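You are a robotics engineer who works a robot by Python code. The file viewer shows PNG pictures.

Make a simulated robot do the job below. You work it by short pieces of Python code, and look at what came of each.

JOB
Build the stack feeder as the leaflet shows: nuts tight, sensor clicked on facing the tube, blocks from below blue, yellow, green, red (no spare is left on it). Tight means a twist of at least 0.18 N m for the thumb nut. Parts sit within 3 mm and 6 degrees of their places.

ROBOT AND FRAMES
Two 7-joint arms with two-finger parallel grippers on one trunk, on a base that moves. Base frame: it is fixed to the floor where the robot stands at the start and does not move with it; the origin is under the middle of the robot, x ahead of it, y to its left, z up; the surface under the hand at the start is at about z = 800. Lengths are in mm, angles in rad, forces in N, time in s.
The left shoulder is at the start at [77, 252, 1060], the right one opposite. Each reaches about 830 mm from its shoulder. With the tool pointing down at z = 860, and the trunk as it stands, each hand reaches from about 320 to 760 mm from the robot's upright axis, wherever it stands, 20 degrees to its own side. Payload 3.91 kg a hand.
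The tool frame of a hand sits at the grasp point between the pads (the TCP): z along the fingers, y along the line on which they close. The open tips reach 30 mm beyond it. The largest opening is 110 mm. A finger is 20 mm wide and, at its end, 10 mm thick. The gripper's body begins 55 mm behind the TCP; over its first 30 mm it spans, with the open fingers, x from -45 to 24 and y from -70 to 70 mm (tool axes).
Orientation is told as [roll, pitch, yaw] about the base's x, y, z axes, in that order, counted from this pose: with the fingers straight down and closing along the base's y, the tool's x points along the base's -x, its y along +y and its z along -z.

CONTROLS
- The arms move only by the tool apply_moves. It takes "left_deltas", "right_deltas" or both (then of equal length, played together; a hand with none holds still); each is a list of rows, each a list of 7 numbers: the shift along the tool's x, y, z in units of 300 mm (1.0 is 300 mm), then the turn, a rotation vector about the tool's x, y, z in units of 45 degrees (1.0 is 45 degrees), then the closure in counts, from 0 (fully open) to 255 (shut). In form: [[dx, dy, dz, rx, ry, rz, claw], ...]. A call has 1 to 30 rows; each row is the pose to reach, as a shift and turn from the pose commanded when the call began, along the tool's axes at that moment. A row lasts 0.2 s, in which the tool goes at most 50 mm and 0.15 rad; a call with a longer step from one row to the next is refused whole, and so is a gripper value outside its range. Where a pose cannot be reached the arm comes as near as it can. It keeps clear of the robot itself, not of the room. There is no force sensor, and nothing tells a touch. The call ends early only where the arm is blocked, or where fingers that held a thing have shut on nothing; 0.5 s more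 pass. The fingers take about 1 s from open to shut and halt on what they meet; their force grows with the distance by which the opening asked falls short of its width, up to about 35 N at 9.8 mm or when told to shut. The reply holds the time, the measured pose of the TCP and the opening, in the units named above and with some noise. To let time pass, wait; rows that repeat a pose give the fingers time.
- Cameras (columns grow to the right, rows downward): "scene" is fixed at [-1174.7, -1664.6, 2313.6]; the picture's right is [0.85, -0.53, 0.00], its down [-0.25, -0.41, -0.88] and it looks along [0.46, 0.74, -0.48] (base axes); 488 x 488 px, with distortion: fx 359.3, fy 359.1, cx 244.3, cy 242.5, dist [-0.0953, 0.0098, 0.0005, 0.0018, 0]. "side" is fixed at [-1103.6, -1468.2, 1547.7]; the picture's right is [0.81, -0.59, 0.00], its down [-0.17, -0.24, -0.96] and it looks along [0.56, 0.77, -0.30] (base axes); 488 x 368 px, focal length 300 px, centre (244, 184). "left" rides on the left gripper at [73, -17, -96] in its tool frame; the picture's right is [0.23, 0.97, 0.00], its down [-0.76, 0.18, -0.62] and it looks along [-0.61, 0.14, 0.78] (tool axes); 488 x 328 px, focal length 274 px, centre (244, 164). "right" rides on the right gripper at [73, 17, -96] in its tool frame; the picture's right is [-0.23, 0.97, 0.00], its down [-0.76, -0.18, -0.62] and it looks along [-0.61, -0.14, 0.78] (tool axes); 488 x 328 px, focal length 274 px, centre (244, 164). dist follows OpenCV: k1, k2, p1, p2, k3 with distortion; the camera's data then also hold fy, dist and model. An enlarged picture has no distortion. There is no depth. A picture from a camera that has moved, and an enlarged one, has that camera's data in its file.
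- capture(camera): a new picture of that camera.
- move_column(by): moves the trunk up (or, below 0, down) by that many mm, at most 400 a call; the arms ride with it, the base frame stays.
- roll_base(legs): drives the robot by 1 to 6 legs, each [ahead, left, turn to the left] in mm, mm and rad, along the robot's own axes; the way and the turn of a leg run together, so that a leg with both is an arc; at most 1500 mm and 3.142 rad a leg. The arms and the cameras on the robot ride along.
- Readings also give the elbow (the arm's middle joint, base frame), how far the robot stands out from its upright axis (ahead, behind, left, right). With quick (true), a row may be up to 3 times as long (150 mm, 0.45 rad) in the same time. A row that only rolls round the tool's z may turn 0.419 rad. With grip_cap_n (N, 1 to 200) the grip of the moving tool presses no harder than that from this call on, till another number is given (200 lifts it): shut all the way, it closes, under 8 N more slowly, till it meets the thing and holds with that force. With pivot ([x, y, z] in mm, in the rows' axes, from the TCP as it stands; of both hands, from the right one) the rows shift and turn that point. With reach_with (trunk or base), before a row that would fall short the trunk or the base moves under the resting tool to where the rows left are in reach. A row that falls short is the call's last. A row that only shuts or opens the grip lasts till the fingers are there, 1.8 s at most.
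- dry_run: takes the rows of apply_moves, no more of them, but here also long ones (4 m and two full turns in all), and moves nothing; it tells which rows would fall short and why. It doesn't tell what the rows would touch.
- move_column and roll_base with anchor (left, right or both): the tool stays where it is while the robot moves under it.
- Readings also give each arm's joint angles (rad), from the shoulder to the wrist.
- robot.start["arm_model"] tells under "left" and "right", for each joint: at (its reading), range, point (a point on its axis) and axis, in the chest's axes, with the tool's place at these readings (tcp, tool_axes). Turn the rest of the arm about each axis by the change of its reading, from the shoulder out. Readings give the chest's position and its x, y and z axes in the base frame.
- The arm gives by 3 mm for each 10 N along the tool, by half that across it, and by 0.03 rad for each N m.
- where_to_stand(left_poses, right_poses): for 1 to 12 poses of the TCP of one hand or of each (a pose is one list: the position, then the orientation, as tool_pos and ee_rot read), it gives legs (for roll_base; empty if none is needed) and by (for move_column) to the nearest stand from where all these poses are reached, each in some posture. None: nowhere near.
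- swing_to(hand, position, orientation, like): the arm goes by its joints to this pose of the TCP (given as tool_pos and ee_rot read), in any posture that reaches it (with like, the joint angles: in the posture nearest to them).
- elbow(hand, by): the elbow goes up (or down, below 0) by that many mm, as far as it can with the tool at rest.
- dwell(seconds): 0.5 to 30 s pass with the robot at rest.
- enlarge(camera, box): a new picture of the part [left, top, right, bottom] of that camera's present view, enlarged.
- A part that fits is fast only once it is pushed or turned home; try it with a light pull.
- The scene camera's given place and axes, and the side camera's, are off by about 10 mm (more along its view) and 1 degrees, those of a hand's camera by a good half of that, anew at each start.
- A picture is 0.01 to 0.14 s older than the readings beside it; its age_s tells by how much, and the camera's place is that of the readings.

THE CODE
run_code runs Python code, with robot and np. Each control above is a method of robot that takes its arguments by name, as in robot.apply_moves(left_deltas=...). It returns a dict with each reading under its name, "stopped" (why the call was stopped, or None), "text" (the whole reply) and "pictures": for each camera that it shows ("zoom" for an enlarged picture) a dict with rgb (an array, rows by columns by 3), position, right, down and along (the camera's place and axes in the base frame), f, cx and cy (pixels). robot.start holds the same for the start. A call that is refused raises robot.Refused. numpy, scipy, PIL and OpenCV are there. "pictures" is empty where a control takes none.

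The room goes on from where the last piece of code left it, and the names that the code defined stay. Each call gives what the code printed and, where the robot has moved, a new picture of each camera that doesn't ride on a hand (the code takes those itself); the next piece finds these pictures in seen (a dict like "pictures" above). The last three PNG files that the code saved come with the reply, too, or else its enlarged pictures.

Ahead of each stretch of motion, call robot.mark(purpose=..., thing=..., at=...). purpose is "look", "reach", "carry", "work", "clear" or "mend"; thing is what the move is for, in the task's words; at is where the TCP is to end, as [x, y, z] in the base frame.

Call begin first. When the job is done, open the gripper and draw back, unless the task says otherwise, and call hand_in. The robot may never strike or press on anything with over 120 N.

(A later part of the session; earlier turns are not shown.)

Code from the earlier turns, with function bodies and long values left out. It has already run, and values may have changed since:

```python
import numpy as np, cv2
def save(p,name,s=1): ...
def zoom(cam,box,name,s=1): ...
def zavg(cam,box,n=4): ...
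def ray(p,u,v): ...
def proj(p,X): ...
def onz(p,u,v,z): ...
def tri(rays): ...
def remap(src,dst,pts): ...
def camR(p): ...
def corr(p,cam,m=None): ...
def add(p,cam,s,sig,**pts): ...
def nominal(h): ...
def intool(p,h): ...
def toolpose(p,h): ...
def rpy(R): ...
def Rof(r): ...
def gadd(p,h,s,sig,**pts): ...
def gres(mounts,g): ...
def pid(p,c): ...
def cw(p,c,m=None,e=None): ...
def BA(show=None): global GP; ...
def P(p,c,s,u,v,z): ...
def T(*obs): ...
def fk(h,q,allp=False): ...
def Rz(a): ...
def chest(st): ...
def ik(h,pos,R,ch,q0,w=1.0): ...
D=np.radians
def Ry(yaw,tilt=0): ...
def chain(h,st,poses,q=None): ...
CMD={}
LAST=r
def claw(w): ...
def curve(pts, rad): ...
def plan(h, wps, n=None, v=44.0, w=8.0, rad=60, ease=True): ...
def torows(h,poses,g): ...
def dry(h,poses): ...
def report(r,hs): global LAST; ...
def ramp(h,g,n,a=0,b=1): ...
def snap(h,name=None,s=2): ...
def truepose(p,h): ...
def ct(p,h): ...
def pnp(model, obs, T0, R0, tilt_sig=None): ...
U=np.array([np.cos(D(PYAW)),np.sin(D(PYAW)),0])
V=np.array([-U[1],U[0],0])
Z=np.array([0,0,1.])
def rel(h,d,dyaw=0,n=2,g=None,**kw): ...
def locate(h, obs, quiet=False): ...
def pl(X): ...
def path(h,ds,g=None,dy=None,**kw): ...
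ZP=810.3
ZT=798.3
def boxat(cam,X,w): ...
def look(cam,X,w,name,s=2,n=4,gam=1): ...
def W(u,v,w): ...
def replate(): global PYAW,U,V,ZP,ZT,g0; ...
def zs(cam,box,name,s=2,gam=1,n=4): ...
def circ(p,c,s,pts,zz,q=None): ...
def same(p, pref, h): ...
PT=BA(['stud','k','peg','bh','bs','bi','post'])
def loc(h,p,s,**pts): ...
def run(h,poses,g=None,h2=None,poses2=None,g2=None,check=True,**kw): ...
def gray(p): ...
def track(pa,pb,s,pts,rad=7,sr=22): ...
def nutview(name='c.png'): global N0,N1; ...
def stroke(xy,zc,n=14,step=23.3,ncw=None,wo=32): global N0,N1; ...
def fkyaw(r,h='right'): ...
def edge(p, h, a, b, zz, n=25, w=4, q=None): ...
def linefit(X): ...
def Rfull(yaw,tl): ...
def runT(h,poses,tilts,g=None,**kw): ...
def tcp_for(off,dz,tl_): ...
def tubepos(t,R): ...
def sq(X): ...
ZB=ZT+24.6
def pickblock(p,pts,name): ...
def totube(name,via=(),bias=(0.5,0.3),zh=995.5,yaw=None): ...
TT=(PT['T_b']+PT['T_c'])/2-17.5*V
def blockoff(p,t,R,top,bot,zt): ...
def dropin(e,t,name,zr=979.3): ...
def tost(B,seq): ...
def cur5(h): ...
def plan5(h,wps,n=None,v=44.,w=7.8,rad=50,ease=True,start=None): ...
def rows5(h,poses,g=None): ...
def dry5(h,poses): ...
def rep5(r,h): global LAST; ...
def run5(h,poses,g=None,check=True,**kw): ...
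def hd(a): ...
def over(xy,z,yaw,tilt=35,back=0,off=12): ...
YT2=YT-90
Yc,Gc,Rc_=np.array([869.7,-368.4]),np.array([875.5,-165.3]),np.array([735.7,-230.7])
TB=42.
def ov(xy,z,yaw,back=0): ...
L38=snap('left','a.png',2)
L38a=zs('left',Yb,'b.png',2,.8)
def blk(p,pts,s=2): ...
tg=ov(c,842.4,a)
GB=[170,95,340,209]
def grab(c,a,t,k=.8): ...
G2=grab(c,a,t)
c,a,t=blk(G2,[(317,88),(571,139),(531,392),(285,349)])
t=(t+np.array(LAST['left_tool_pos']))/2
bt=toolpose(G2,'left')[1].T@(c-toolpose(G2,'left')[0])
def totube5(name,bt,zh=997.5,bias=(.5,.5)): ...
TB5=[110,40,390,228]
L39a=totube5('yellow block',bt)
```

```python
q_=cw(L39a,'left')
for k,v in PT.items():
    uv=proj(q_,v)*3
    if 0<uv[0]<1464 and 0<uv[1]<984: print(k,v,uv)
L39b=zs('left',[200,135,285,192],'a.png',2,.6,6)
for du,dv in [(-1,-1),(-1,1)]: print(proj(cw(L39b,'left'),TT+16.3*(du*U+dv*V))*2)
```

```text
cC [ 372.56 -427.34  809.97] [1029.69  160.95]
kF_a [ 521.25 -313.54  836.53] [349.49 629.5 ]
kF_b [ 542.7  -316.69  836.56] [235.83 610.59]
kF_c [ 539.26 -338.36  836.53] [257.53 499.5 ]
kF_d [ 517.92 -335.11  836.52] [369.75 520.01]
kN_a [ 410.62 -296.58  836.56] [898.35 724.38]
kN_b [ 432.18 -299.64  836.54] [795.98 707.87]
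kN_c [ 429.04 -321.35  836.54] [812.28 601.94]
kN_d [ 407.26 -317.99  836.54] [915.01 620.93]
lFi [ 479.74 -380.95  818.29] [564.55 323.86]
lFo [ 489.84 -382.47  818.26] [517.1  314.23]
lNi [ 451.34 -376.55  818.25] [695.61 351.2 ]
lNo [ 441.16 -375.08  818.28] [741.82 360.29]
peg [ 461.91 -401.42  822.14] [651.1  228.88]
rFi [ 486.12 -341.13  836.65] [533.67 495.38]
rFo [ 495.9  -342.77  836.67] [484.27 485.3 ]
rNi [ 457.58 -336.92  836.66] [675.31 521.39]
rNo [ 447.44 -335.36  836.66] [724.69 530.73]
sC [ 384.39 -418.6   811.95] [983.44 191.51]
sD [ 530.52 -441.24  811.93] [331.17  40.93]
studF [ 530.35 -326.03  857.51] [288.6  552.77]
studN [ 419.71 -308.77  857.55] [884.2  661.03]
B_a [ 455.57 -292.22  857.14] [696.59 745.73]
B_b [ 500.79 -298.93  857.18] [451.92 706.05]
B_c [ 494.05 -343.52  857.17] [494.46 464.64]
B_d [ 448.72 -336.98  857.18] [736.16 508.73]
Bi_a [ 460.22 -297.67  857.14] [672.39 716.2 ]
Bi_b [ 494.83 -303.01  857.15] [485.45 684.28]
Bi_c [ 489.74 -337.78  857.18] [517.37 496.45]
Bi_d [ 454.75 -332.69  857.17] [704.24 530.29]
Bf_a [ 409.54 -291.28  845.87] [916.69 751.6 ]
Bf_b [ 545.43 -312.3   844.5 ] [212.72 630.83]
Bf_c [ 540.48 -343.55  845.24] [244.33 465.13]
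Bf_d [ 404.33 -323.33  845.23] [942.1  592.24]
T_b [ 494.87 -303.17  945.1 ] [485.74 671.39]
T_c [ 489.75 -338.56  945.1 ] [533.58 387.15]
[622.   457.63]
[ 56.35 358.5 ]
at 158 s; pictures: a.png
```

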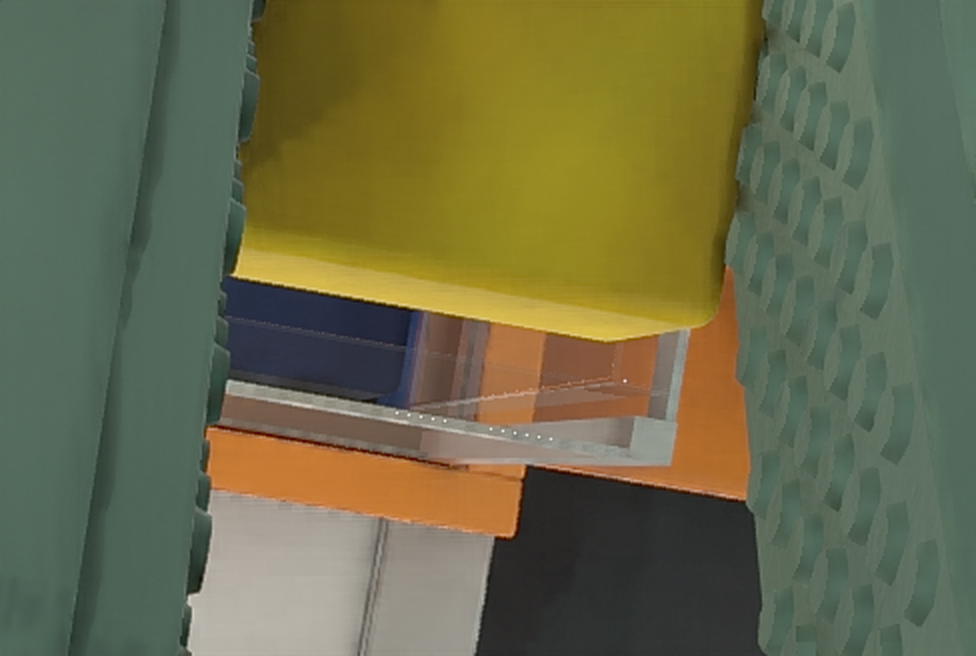

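```python
tp5=dict(cC=(1036,155),lFi=(571,318),lFo=(524,309),lNi=(702,346),lNo=(748,355),peg=(657,224),sC=(989,187),sD=(337,36),B_a=(704,742))
t,R=loc('left',L39a,3,**tp5)
print('rim corner',pl(P(L39b,'left',2,670,465,945.1))-pl(TT), pl(P(L39b,'left',2,615,380,945.1))-pl(TT))
zt=t[2]-19.8
c,a,s=sq([P(L39a,'left',3,u,v,zt) for u,v in [(602,366),(833,413),(797,643),(574,603)]]); print(pl(c)-pl(TT),a,s)
print('bottom corner',pl(P(L39b,'left',2,612,344,zt-24.6))-pl(TT),pl(P(L39b,'left',2,230,277,zt-24.6))-pl(TT))
print(pl(t+R@bt)-pl(TT))
```

```text
located [ 476.84 -304.16  997.17] [-0.   42.35 81.35] dev [-0.17  0.08 -0.33] e [ 1.13  0.85 -0.52] res 0.66
rim corner [-17.31 -18.02   0.  ] [-13.07 -14.05   0.  ]
[ 0.83 -0.55 32.27] 82.1775764431528 24.14353736673806
bottom corner [-11.59 -12.18   7.67] [-11.69   8.99   7.67]
[ 0.64 -0.58 32.38]
at 158 s; pictures: none, as the robot has not moved
```

```python
def path5(h,ds,g=None,**kw): return run5(h,[cur5(h)+np.r_[d,0,0] for d in ds],g,**kw)
def dropin5(e,t,name,zr=978.4):
    c=-np.r_[e[:2],0]*(1 if np.linalg.norm(e[:2])>2 else .6); dz=t[2]-zr
    path5('left',[c-2*Z,c-.5*dz*Z,c-.85*dz*Z,c-dz*Z])
    if LAST['left_tool_pos'][2]-CMD['left'][0][2]>3: raise RuntimeError('blocked')
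    A=zavg('left',GB)
    robot.mark(purpose='clear',thing=name,at=[float(CMD['left'][0][0]),float(CMD['left'][0][1]),1005.])
    path5('left',[0*Z],claw(42),check=False)
    B=zavg('left',GB); save({'rgb':255*(np.concatenate([A['rgb'],B['rgb']],1)/255)**.7},'a.png',1.5)
dropin5(.4*U,t,'yellow block')
R34a=look('right',[*TT[:2],860],85,'c.png',2,4,.7); look('side',[*TT[:2],850],40,'b.png',2,4,.7);
```

```text
left t 158.7 cmd [ 477.05 -304.01  978.73   81.3    42.  ] dev [1.55 0.51 0.07] rot(deg) [-0.23 -0.01  0.04] w 24.1 q [ 2.21  0.57 -1.45  2.18 -1.47  0.93  0.07] elb [528.8, 129.2, 1084.3] chest [162.2, -225.9, 1069.3] out [451.0, 312.0, 470.0, 573.0]
EXTRA {"left joints allow a turn about the tool's z of": [2.967, -2.967]}
left t 159.3 cmd [ 477.05 -304.01  978.73   81.3    42.  ] dev [1.55 0.51 0.07] rot(deg) [-0.24 -0.09  0.12] w 42.2 q [ 2.21  0.57 -1.45  2.18 -1.47  0.93  0.07] elb [528.8, 129.2, 1084.3] chest [162.2, -225.9, 1069.3] out [451.0, 312.0, 470.0, 573.0]
EXTRA {"left joints allow a turn about the tool's z of": [2.967, -2.967]}
at 159 s; pictures: scene, side, a.png, c.png, b.png
```

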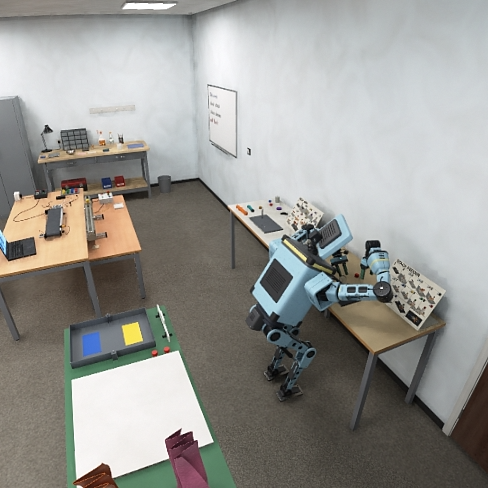

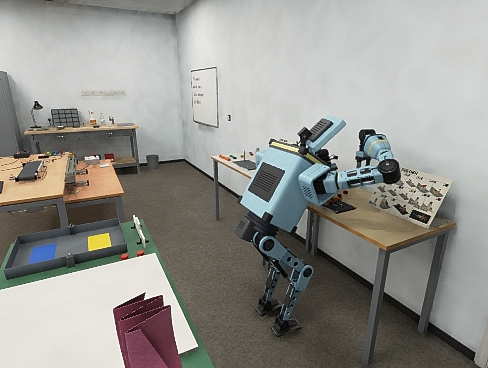

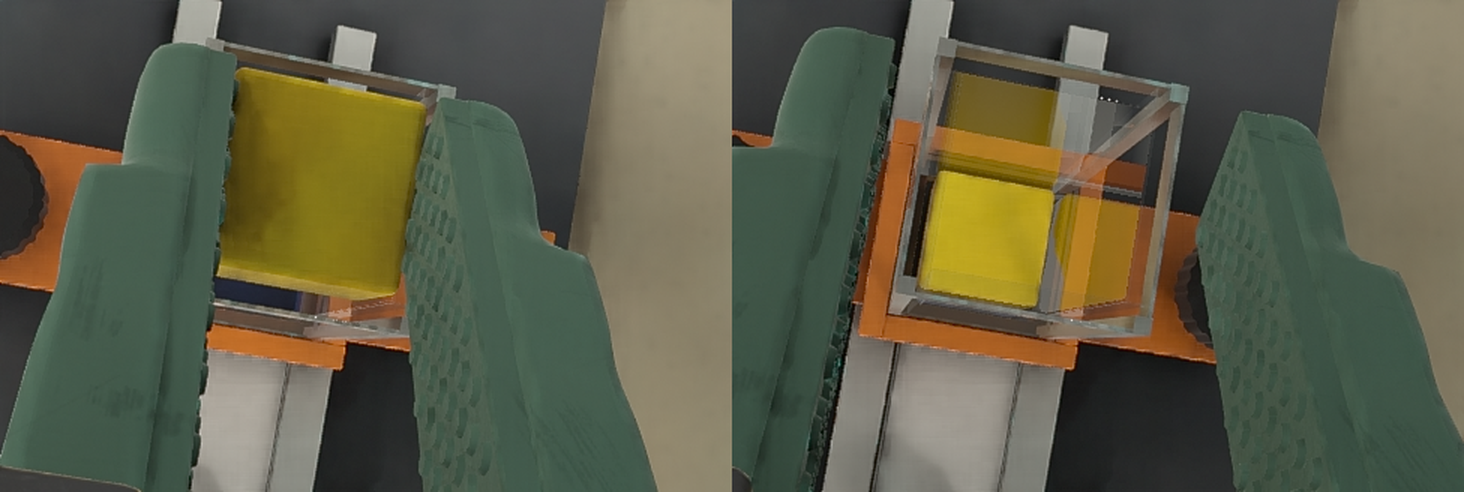

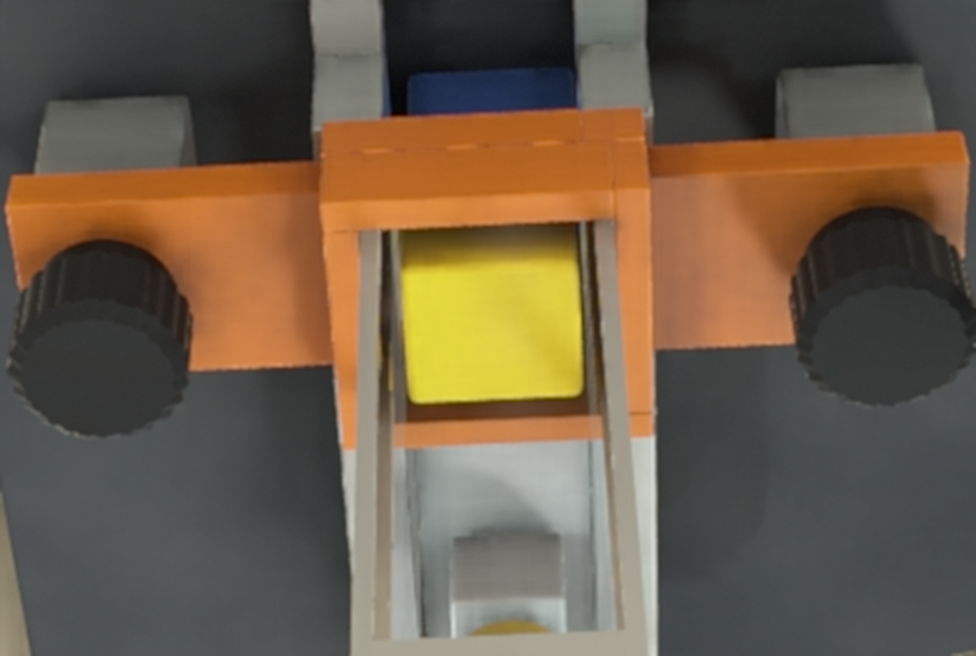

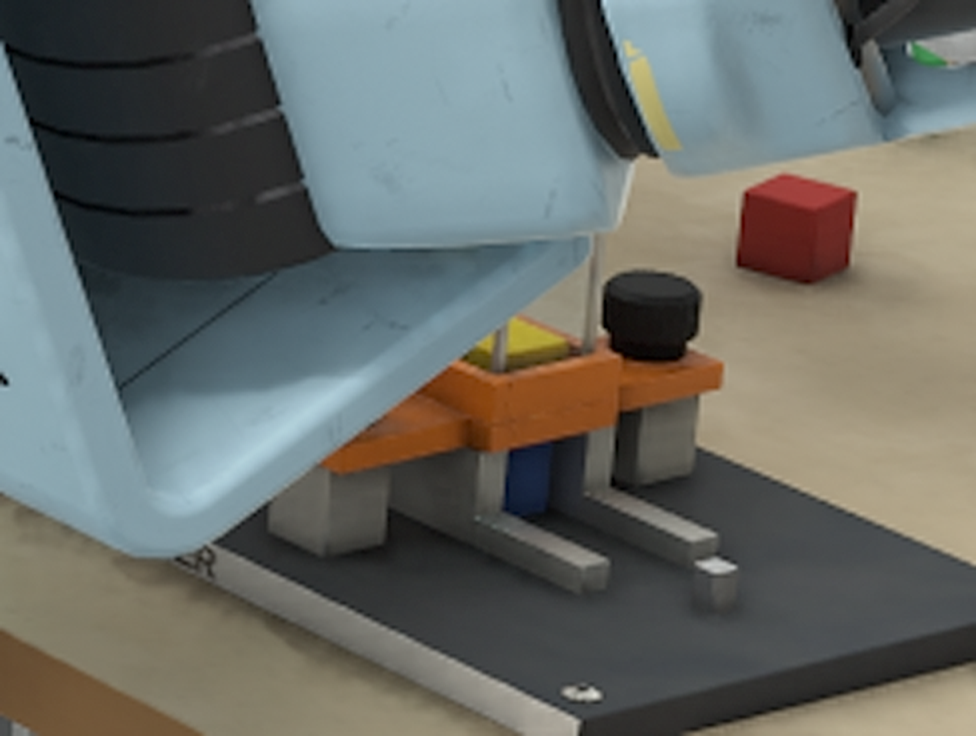

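```python
zt=ZP+49.2
print([pl(P(R34a,'right',2,u,v,zt))-pl(TT) for u,v in [(401,270),(580,261),(584,398),(409,406)]])
def toblock(xy,yaw,name,via):
    robot.mark(purpose='reach',thing=name,at=[float(x) for x in ov(xy,842.4,yaw)[:3]])
    ps=plan5('left',[cur5('left')+[0,6,30,0,0],via,ov(xy,842.4,yaw,90),ov(xy,842.4,yaw,45)],rad=25)
    print(ps[:3],len(ps)); run5('left',ps)
    snap('left','a.png',2); return zs('left',[184,57,314,145],'b.png',2,.8)
L40a=toblock(Gc,153,'green block',[650,-220,985,120,TB])
```

```text
[array([ 11.92,  11.93, -85.13]), array([ 12.24, -13.08, -85.13]), array([-12.78, -13.19, -85.13]), array([-13.  ,  12.12, -85.13])]
[[ 479.71 -298.64  999.21   81.9    42.  ]
 [ 512.89 -281.84 1003.81   89.32   42.  ]
 [ 547.2  -266.37  999.1    97.     42.  ]] 12
left t 162.3 cmd [ 836.82 -145.59  875.84  153.     42.  ] dev [-3.42  1.69 -1.64] rot(deg) [-0.04 -0.17 -0.04] w 42.2 q [ 2.09  0.64 -1.62  1.46 -2.04  0.86  0.68] elb [522.5, 150.6, 1042.7] chest [162.1, -225.8, 1069.1] out [749.0, 312.0, 496.0, 573.0]
EXTRA {"left joints allow a turn about the tool's z of": [3.84, -2.967]}
left cam-dev [-3.22  1.01 -0.59] [-19.17 -37.67  -0.04]
at 162 s; pictures: scene, side, a.png, b.png
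```

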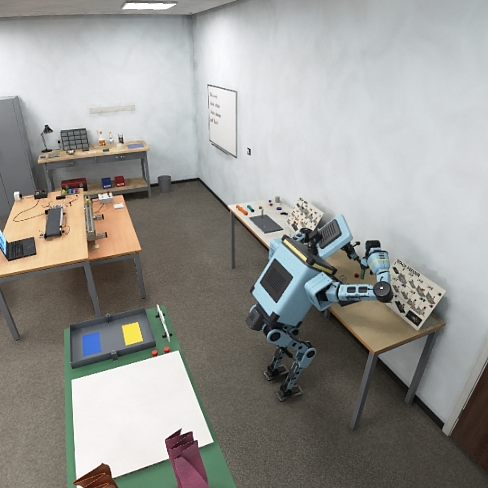

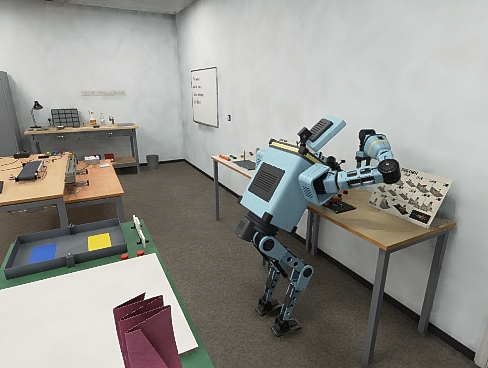

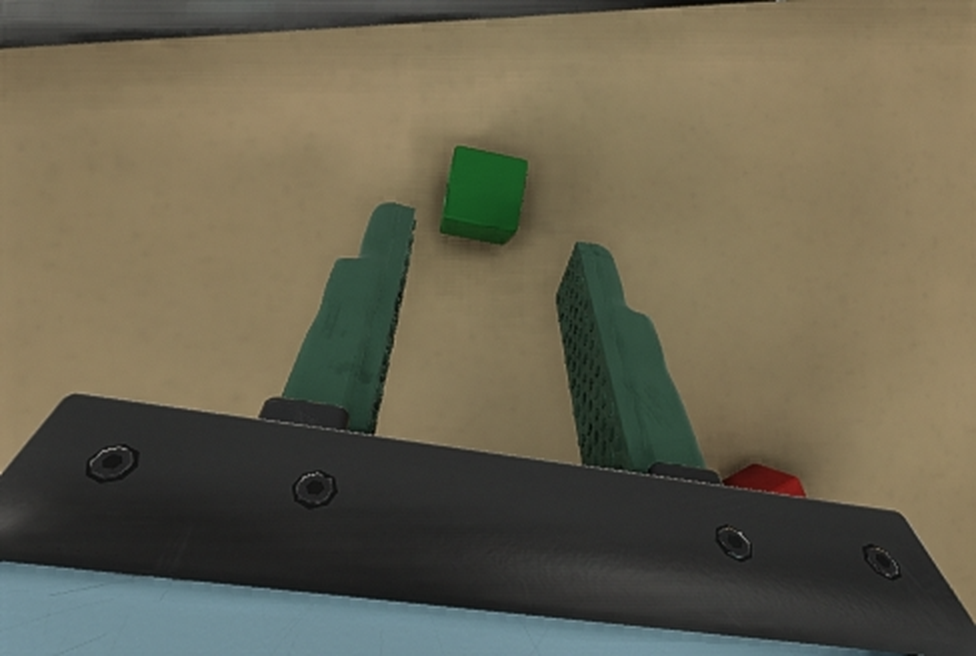

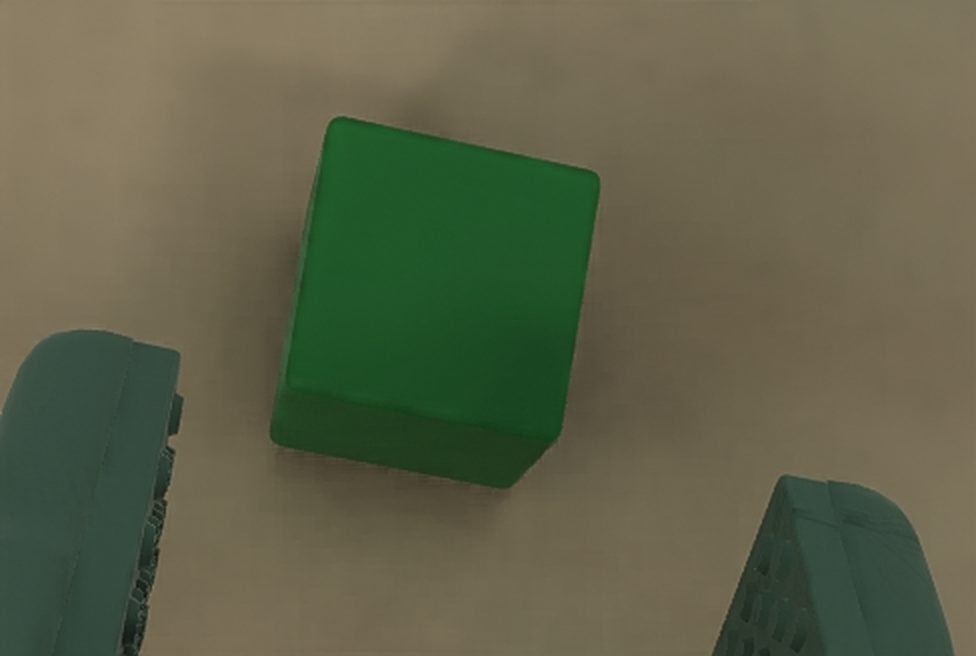

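```python
c,a,t=blk(L40a,[(330,113),(603,171),(562,439),(285,387)])
G3=grab(c,a,t,.6)
```

```text
block [ 876.63 -165.33  823.4 ] 153.59357737060813 24.775118821594496 tool [ 833.6  -144.58  875.25]
left t 164.5 cmd [ 866.71 -160.23  842.87  153.59   42.  ] dev [-2.21  2.13  1.03] rot(deg) [-0.15 -0.11 -0.23] w 24.1 q [ 2.03  0.53 -1.62  1.25 -2.02  0.79  0.61] elb [537.8, 111.6, 1023.8] chest [162.2, -225.9, 1069.1] out [779.0, 312.0, 463.0, 573.0]
EXTRA {"left joints allow a turn about the tool's z of": [3.665, -2.967]}
left cam-dev [-2.49  1.98  0.39] [-18.88 -37.73  -0.19]
at 165 s; pictures: scene, side, a.png
```

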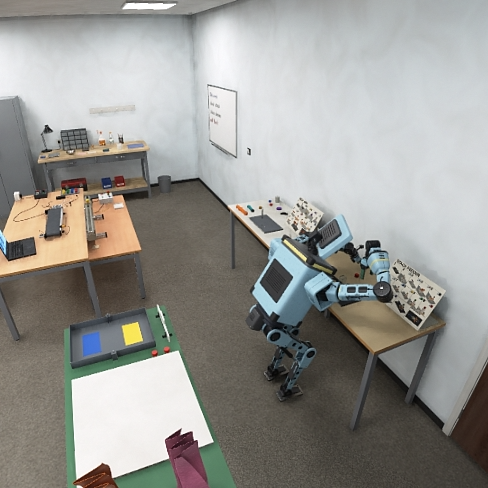

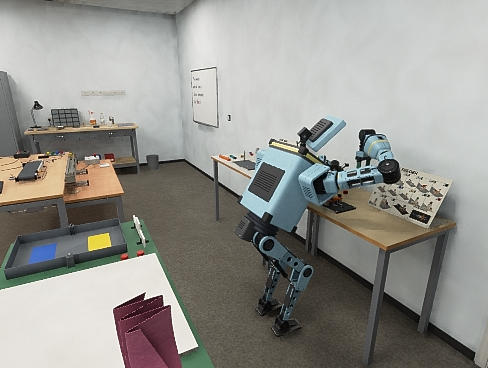

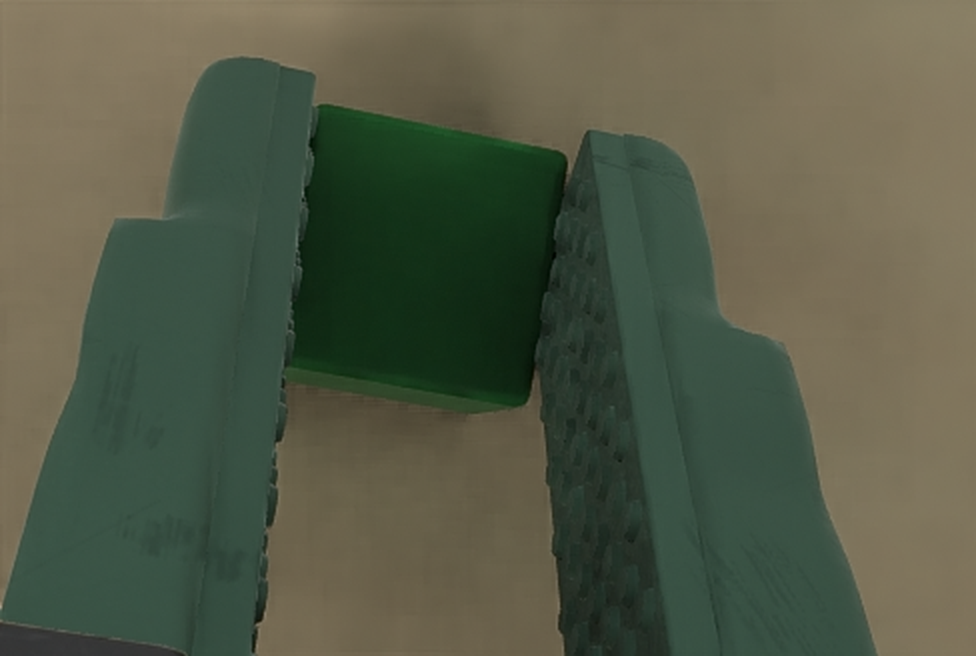

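```python
c,a,t=blk(G3,[(315,101),(569,152),(529,405),(283,362)])
bt=toolpose(G3,'left')[1].T@(c-t); print('top centre in tool',bt)
L41a=totube5('green block',bt)
tk=track(L39a,L41a,3,tp5); print(len(tk)); t,R=loc('left',L41a,3,**tk)
print(pl(t+R@bt)-pl(TT))
```

```text
block [ 876.12 -164.59  823.4 ] 154.18518209046425 24.189907304499666 tool [ 864.22 -158.25  843.26]
top centre in tool [-3.35  0.32 23.77]
14
left t 167.6 cmd [ 476.86 -305.45  997.5    81.3    42.  ] dev [ 0.84 -0.55 -0.9 ] rot(deg) [ 0.01 -0.3   0.1 ] w 24.1 q [ 2.25  0.55 -1.42  2.16 -1.43  0.96  0.07] elb [534.0, 122.0, 1093.3] chest [161.2, -225.9, 1068.5] out [453.0, 312.0, 466.0, 573.0]
EXTRA {"left joints allow a turn about the tool's z of": [2.967, -3.491]}
left cam-dev [ 0.52 -1.46 -1.42] [-41.71   6.16  -0.04]
9
located [ 477.54 -306.6   995.83] [-0.29 42.14 81.16] dev [ 0.68 -1.15 -1.67] e [ 0.16  0.31 -0.24] res 1.3
[ 1.65  0.52 30.86]
at 168 s; pictures: scene, side, b.png, a.png
```

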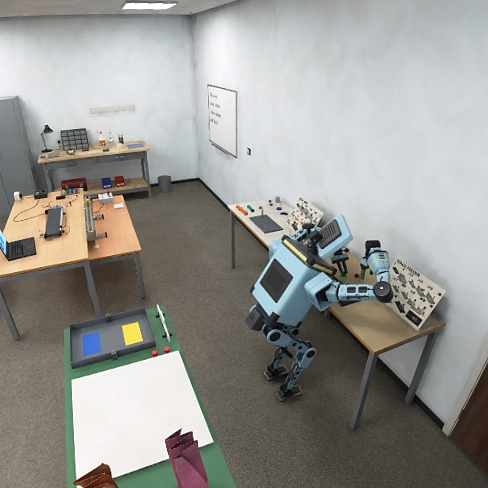

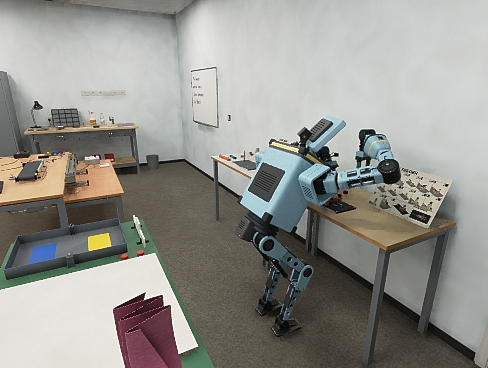

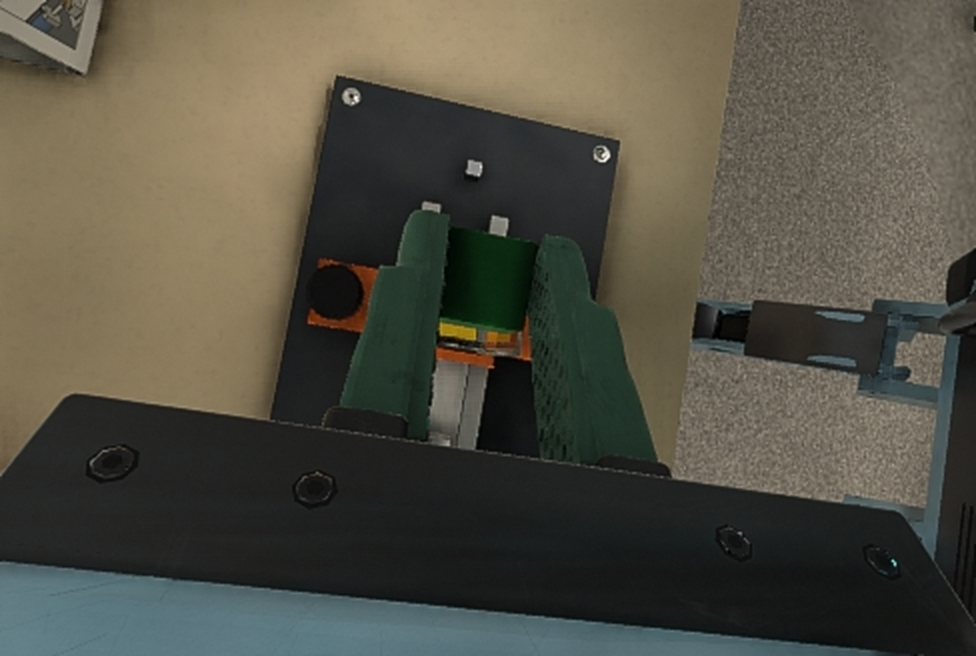

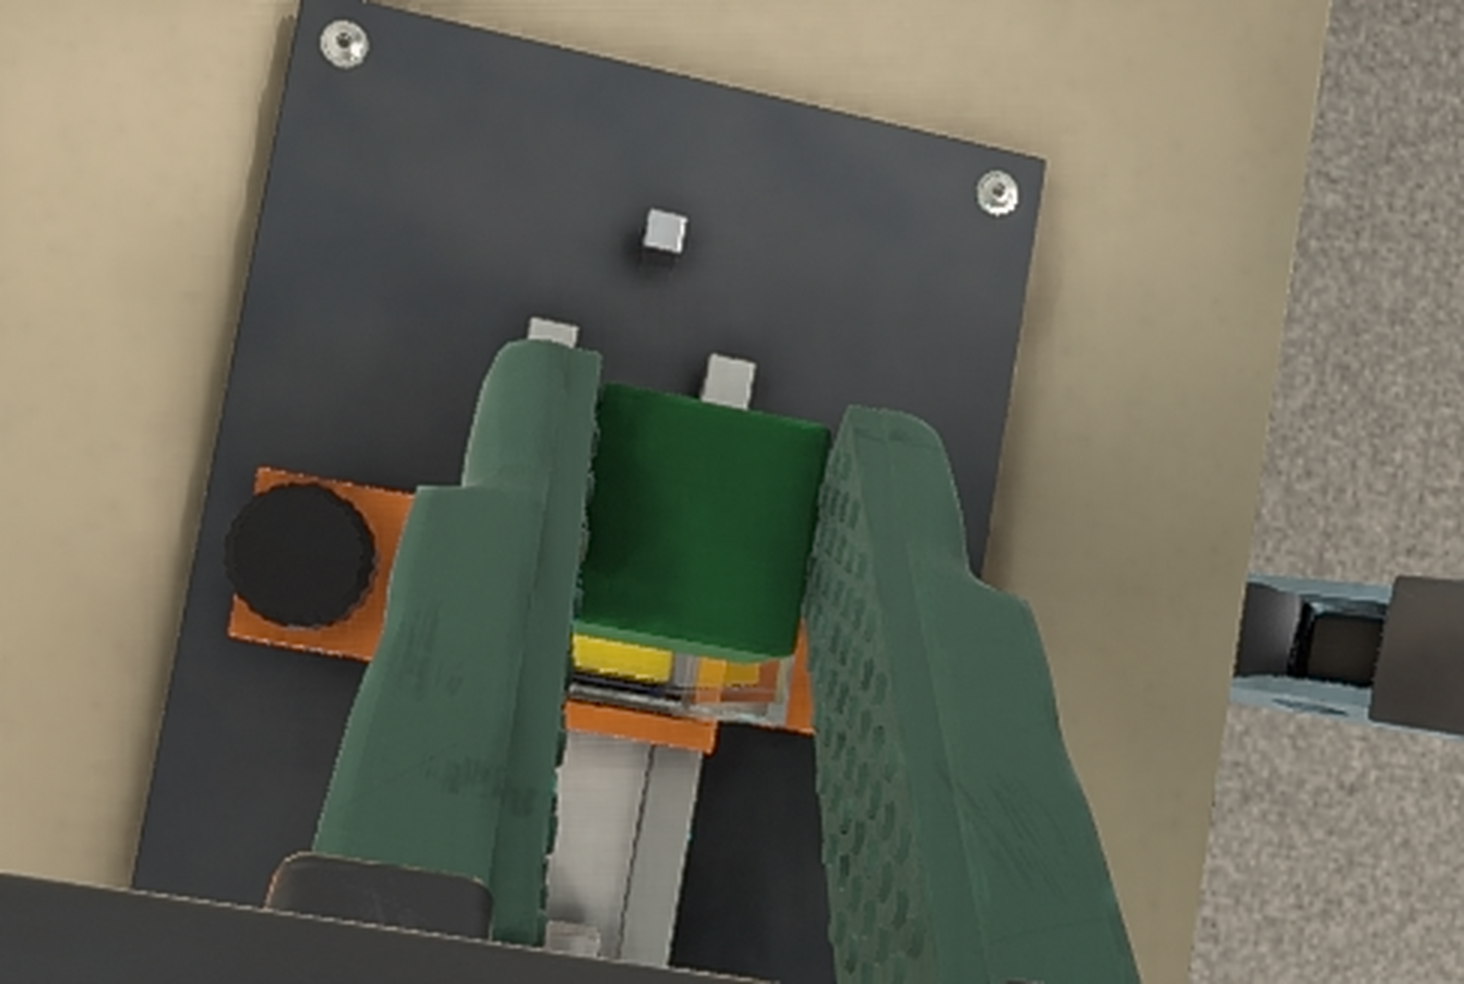

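```python
dropin5(1.4*U+1.4*V,t,'green block')
R35a=look('right',[*TT[:2],870],85,'c.png',2,4,.7); look('side',[*TT[:2],850],40,'b.png',2,4,.7);
```

```text
left t 168.7 cmd [ 476.16 -304.49  980.07   81.3    42.  ] dev [ 0.84 -0.91  0.43] rot(deg) [-0.11 -0.33  0.02] w 24.1 q [ 2.22  0.56 -1.44  2.18 -1.48  0.94  0.08] elb [532.1, 122.3, 1085.3] chest [161.2, -225.9, 1068.5] out [451.0, 312.0, 468.0, 573.0]
EXTRA {"left joints allow a turn about the tool's z of": [2.967, -2.967]}
left t 169.3 cmd [ 476.16 -304.49  980.07   81.3    42.  ] dev [ 0.84 -0.91  0.33] rot(deg) [-0.11 -0.33  0.02] w 42.0 q [ 2.22  0.56 -1.44  2.18 -1.48  0.94  0.08] elb [532.1, 122.3, 1085.3] chest [161.2, -225.9, 1068.5] out [451.0, 312.0, 468.0, 573.0]
EXTRA {"left joints allow a turn about the tool's z of": [2.967, -2.967]}
at 169 s; pictures: scene, side, a.png, c.png, b.png
```

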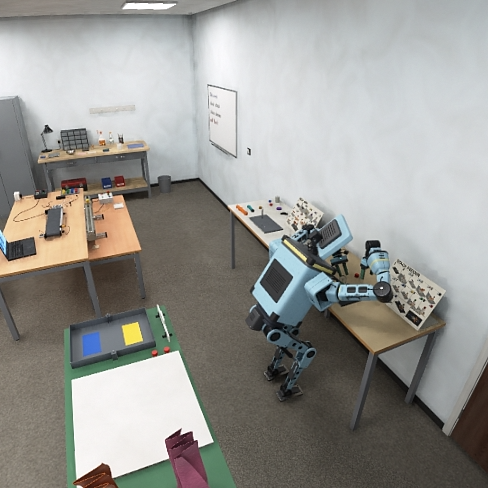

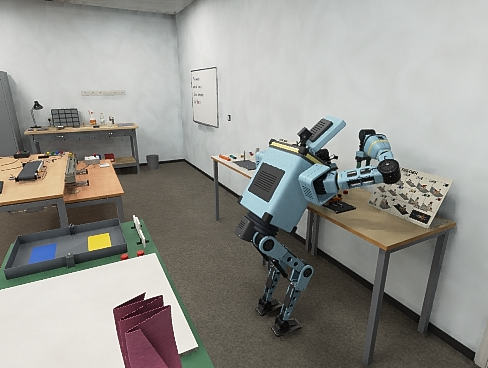

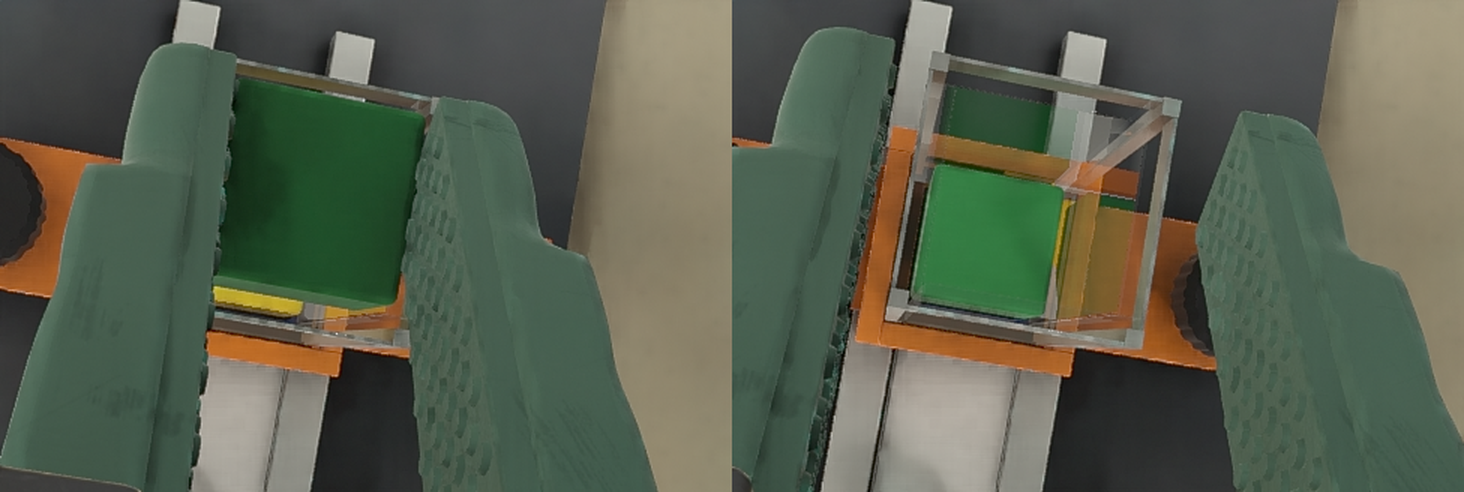

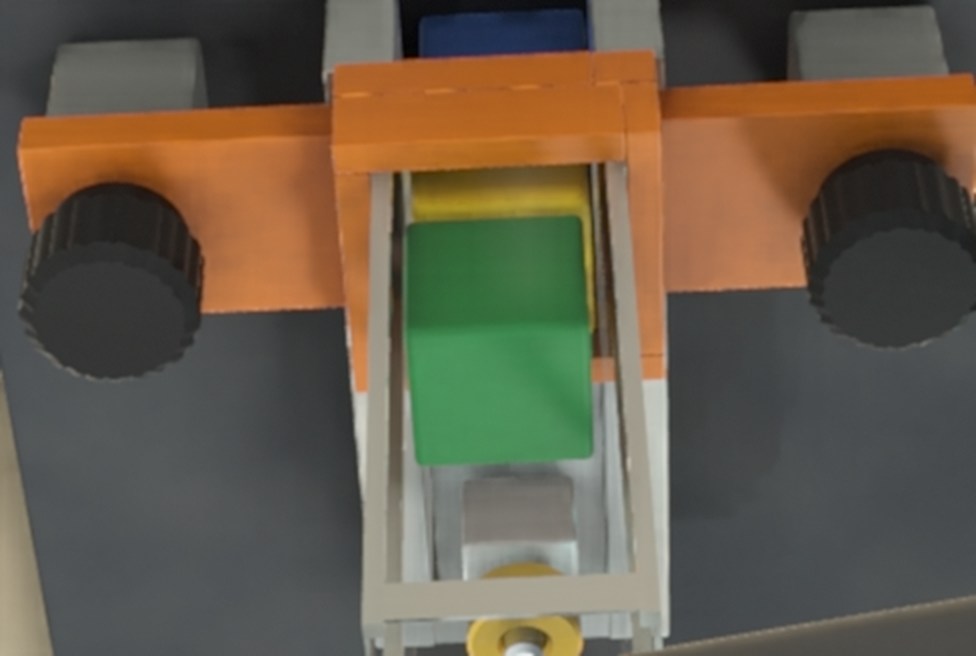

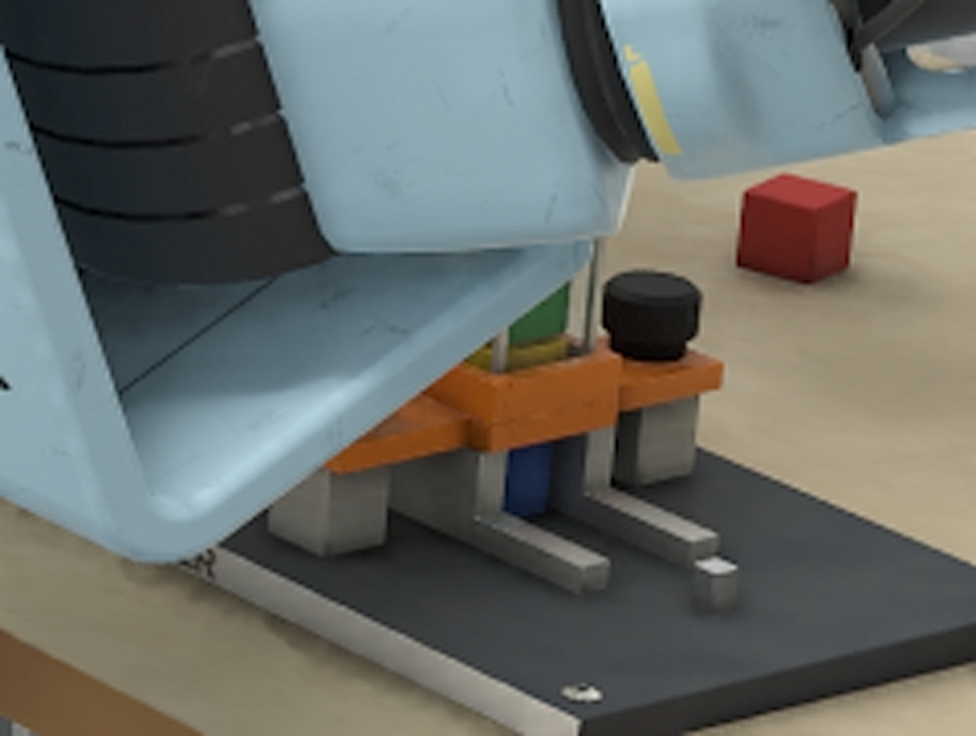

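```python
zt=ZP+73.8
c,a,s=sq([P(R35a,'right',2,u,v,zt) for u,v in [(407,327),(590,319),(594,457),(416,465)]]); print(pl(c)-pl(TT),a,s)
L42a=toblock(Rc_,97,'red block',[610,-220,985,89,TB])
```

```text
[  1.43  -1.22 -60.53] 81.30602351806854 24.67685532728713
[[ 478.17 -299.35  999.49   81.42   42.  ]
 [ 510.22 -278.52 1003.69   83.26   42.  ]
 [ 545.   -258.12  997.17   85.26   42.  ]] 10
left t 171.9 cmd [ 730.41 -187.61  875.84   97.     42.  ] dev [-2.51 -0.99 -1.44] rot(deg) [ 0.03 -0.25 -0.05] w 42.0 q [ 1.97  0.71 -1.44  1.52 -1.3   0.95 -0.62] elb [508.6, 169.2, 1014.8] chest [161.2, -225.9, 1068.3] out [665.0, 312.0, 518.0, 573.0]
EXTRA {"left joints allow a turn about the tool's z of": [2.269, -4.363]}
left cam-dev [-1.94 -0.14 -1.85] [-41.78  -5.25  -0.11]
at 172 s; pictures: scene, side, a.png, b.png
```

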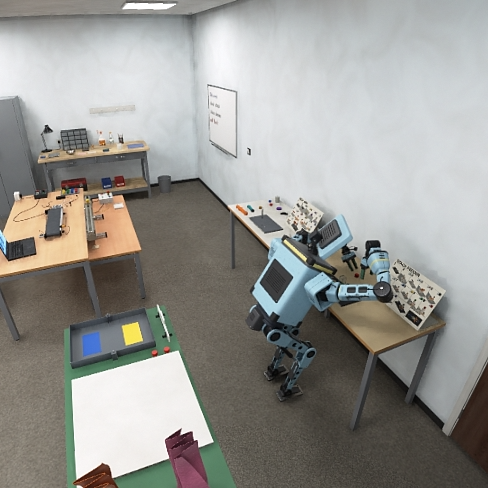

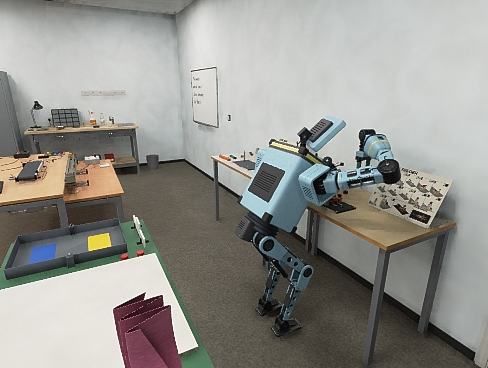

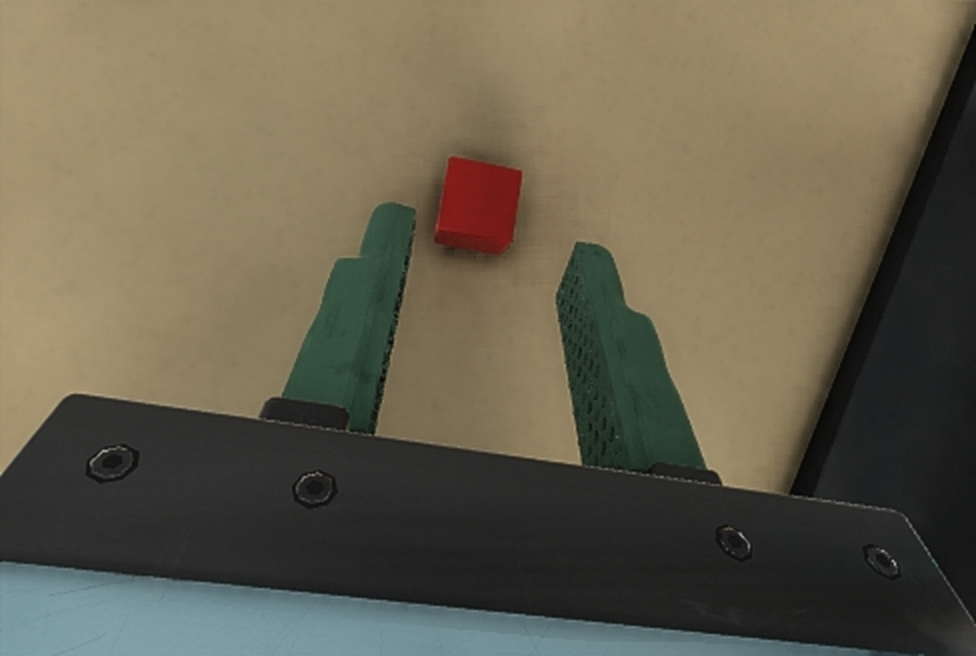

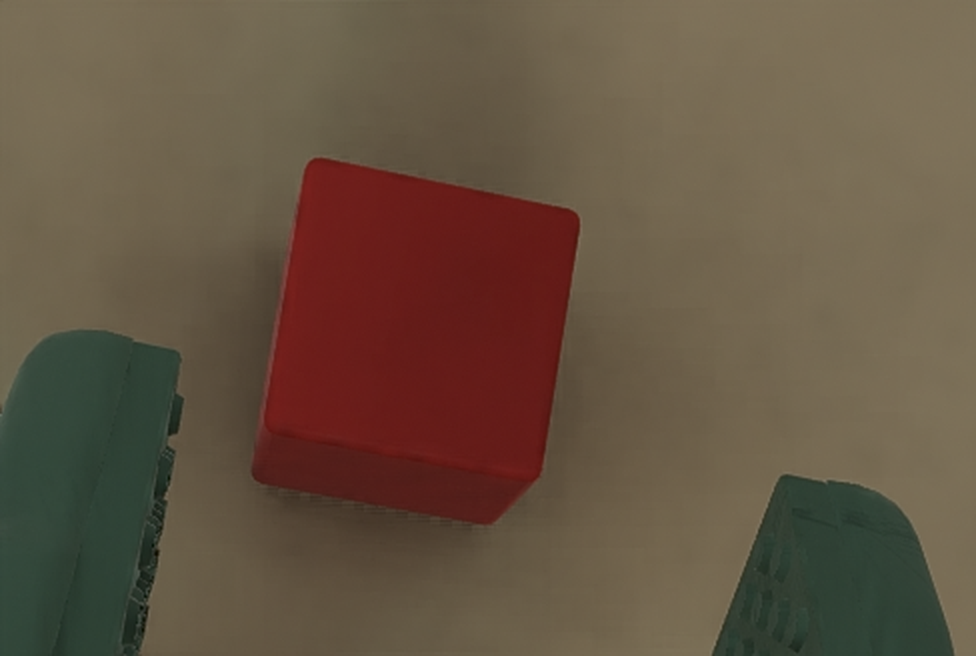

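```python
c,a,t=blk(L42a,[(307,154),(583,210),(541,480),(264,431)])
G4=grab(c,a,t,.6)
```

```text
block [ 736.21 -230.32  823.4 ] 97.84880123613414 24.636404914180087 tool [ 728.47 -187.76  873.99]
left t 174.0 cmd [ 735.72 -216.81  843.19   97.85   42.  ] dev [-1.32 -0.39 -0.99] rot(deg) [ 0.08 -0.16  0.11] w 24.1 q [ 1.93  0.63 -1.46  1.46 -1.35  0.89 -0.6 ] elb [518.5, 145.0, 1000.3] chest [161.3, -225.9, 1068.2] out [674.0, 312.0, 494.0, 573.0]
EXTRA {"left joints allow a turn about the tool's z of": [2.269, -4.363]}
left cam-dev [-2.32  0.46 -1.49] [-41.67  -5.81  -0.06]
at 174 s; pictures: scene, side, a.png
```

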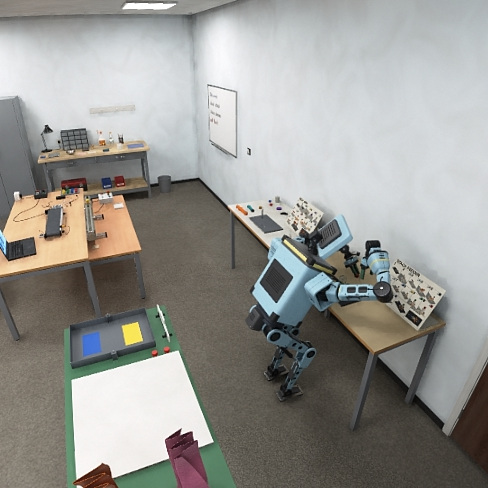

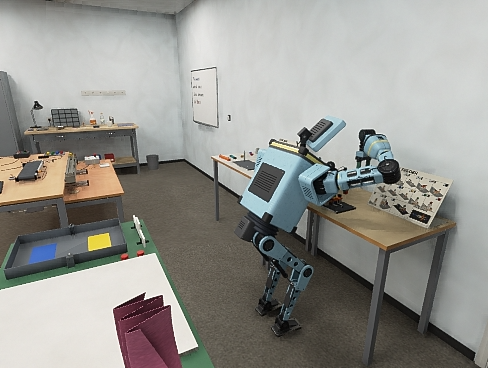

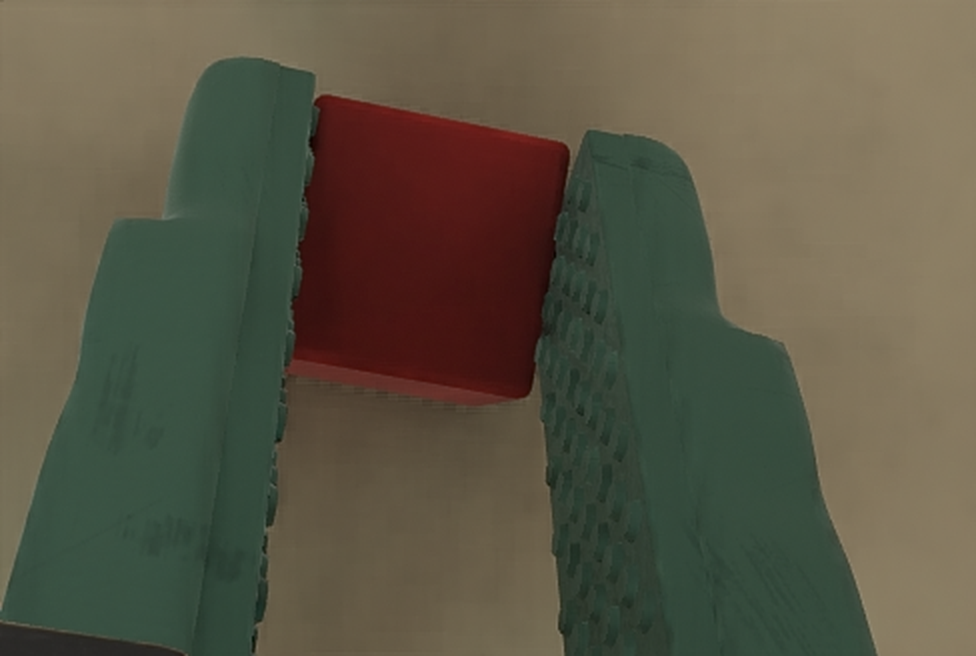

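```python
c,a,t=blk(G4,[(316,92),(573,144),(532,398),(283,354)])
bt=toolpose(G4,'left')[1].T@(c-t); print('top centre in tool',bt)
L43a=totube5('red block',bt,bias=(.6,-.4))
tk=track(L39a,L43a,3,tp5); print(len(tk)); t,R=loc('left',L43a,3,**tk)
print(pl(t+R@bt)-pl(TT))
```

```text
block [ 735.16 -230.21  823.4 ] 98.48967425281666 24.130699392591488 tool [ 733.41 -216.35  841.7 ]
top centre in tool [-1.9   0.18 22.95]
11
left t 176.5 cmd [ 476.7  -304.01  997.5    81.3    42.  ] dev [-0.2   2.11 -2.  ] rot(deg) [ 0.03 -0.22  0.02] w 24.1 q [ 2.25  0.56 -1.42  2.17 -1.43  0.96  0.07] elb [530.7, 127.8, 1096.3] chest [160.7, -226.3, 1069.5] out [451.0, 312.0, 470.0, 573.0]
EXTRA {"left joints allow a turn about the tool's z of": [2.967, -3.491]}
left cam-dev [-0.31  0.68 -2.12] [-41.52   6.23   0.05]
9
located [ 476.17 -302.34  994.93] [-0.1  41.95 81.3 ] dev [-0.53  1.66 -2.57] e [-0.22  0.99 -0.45] res 0.75
[-1.88 -1.4  31.5 ]
at 177 s; pictures: scene, side, b.png, a.png
```

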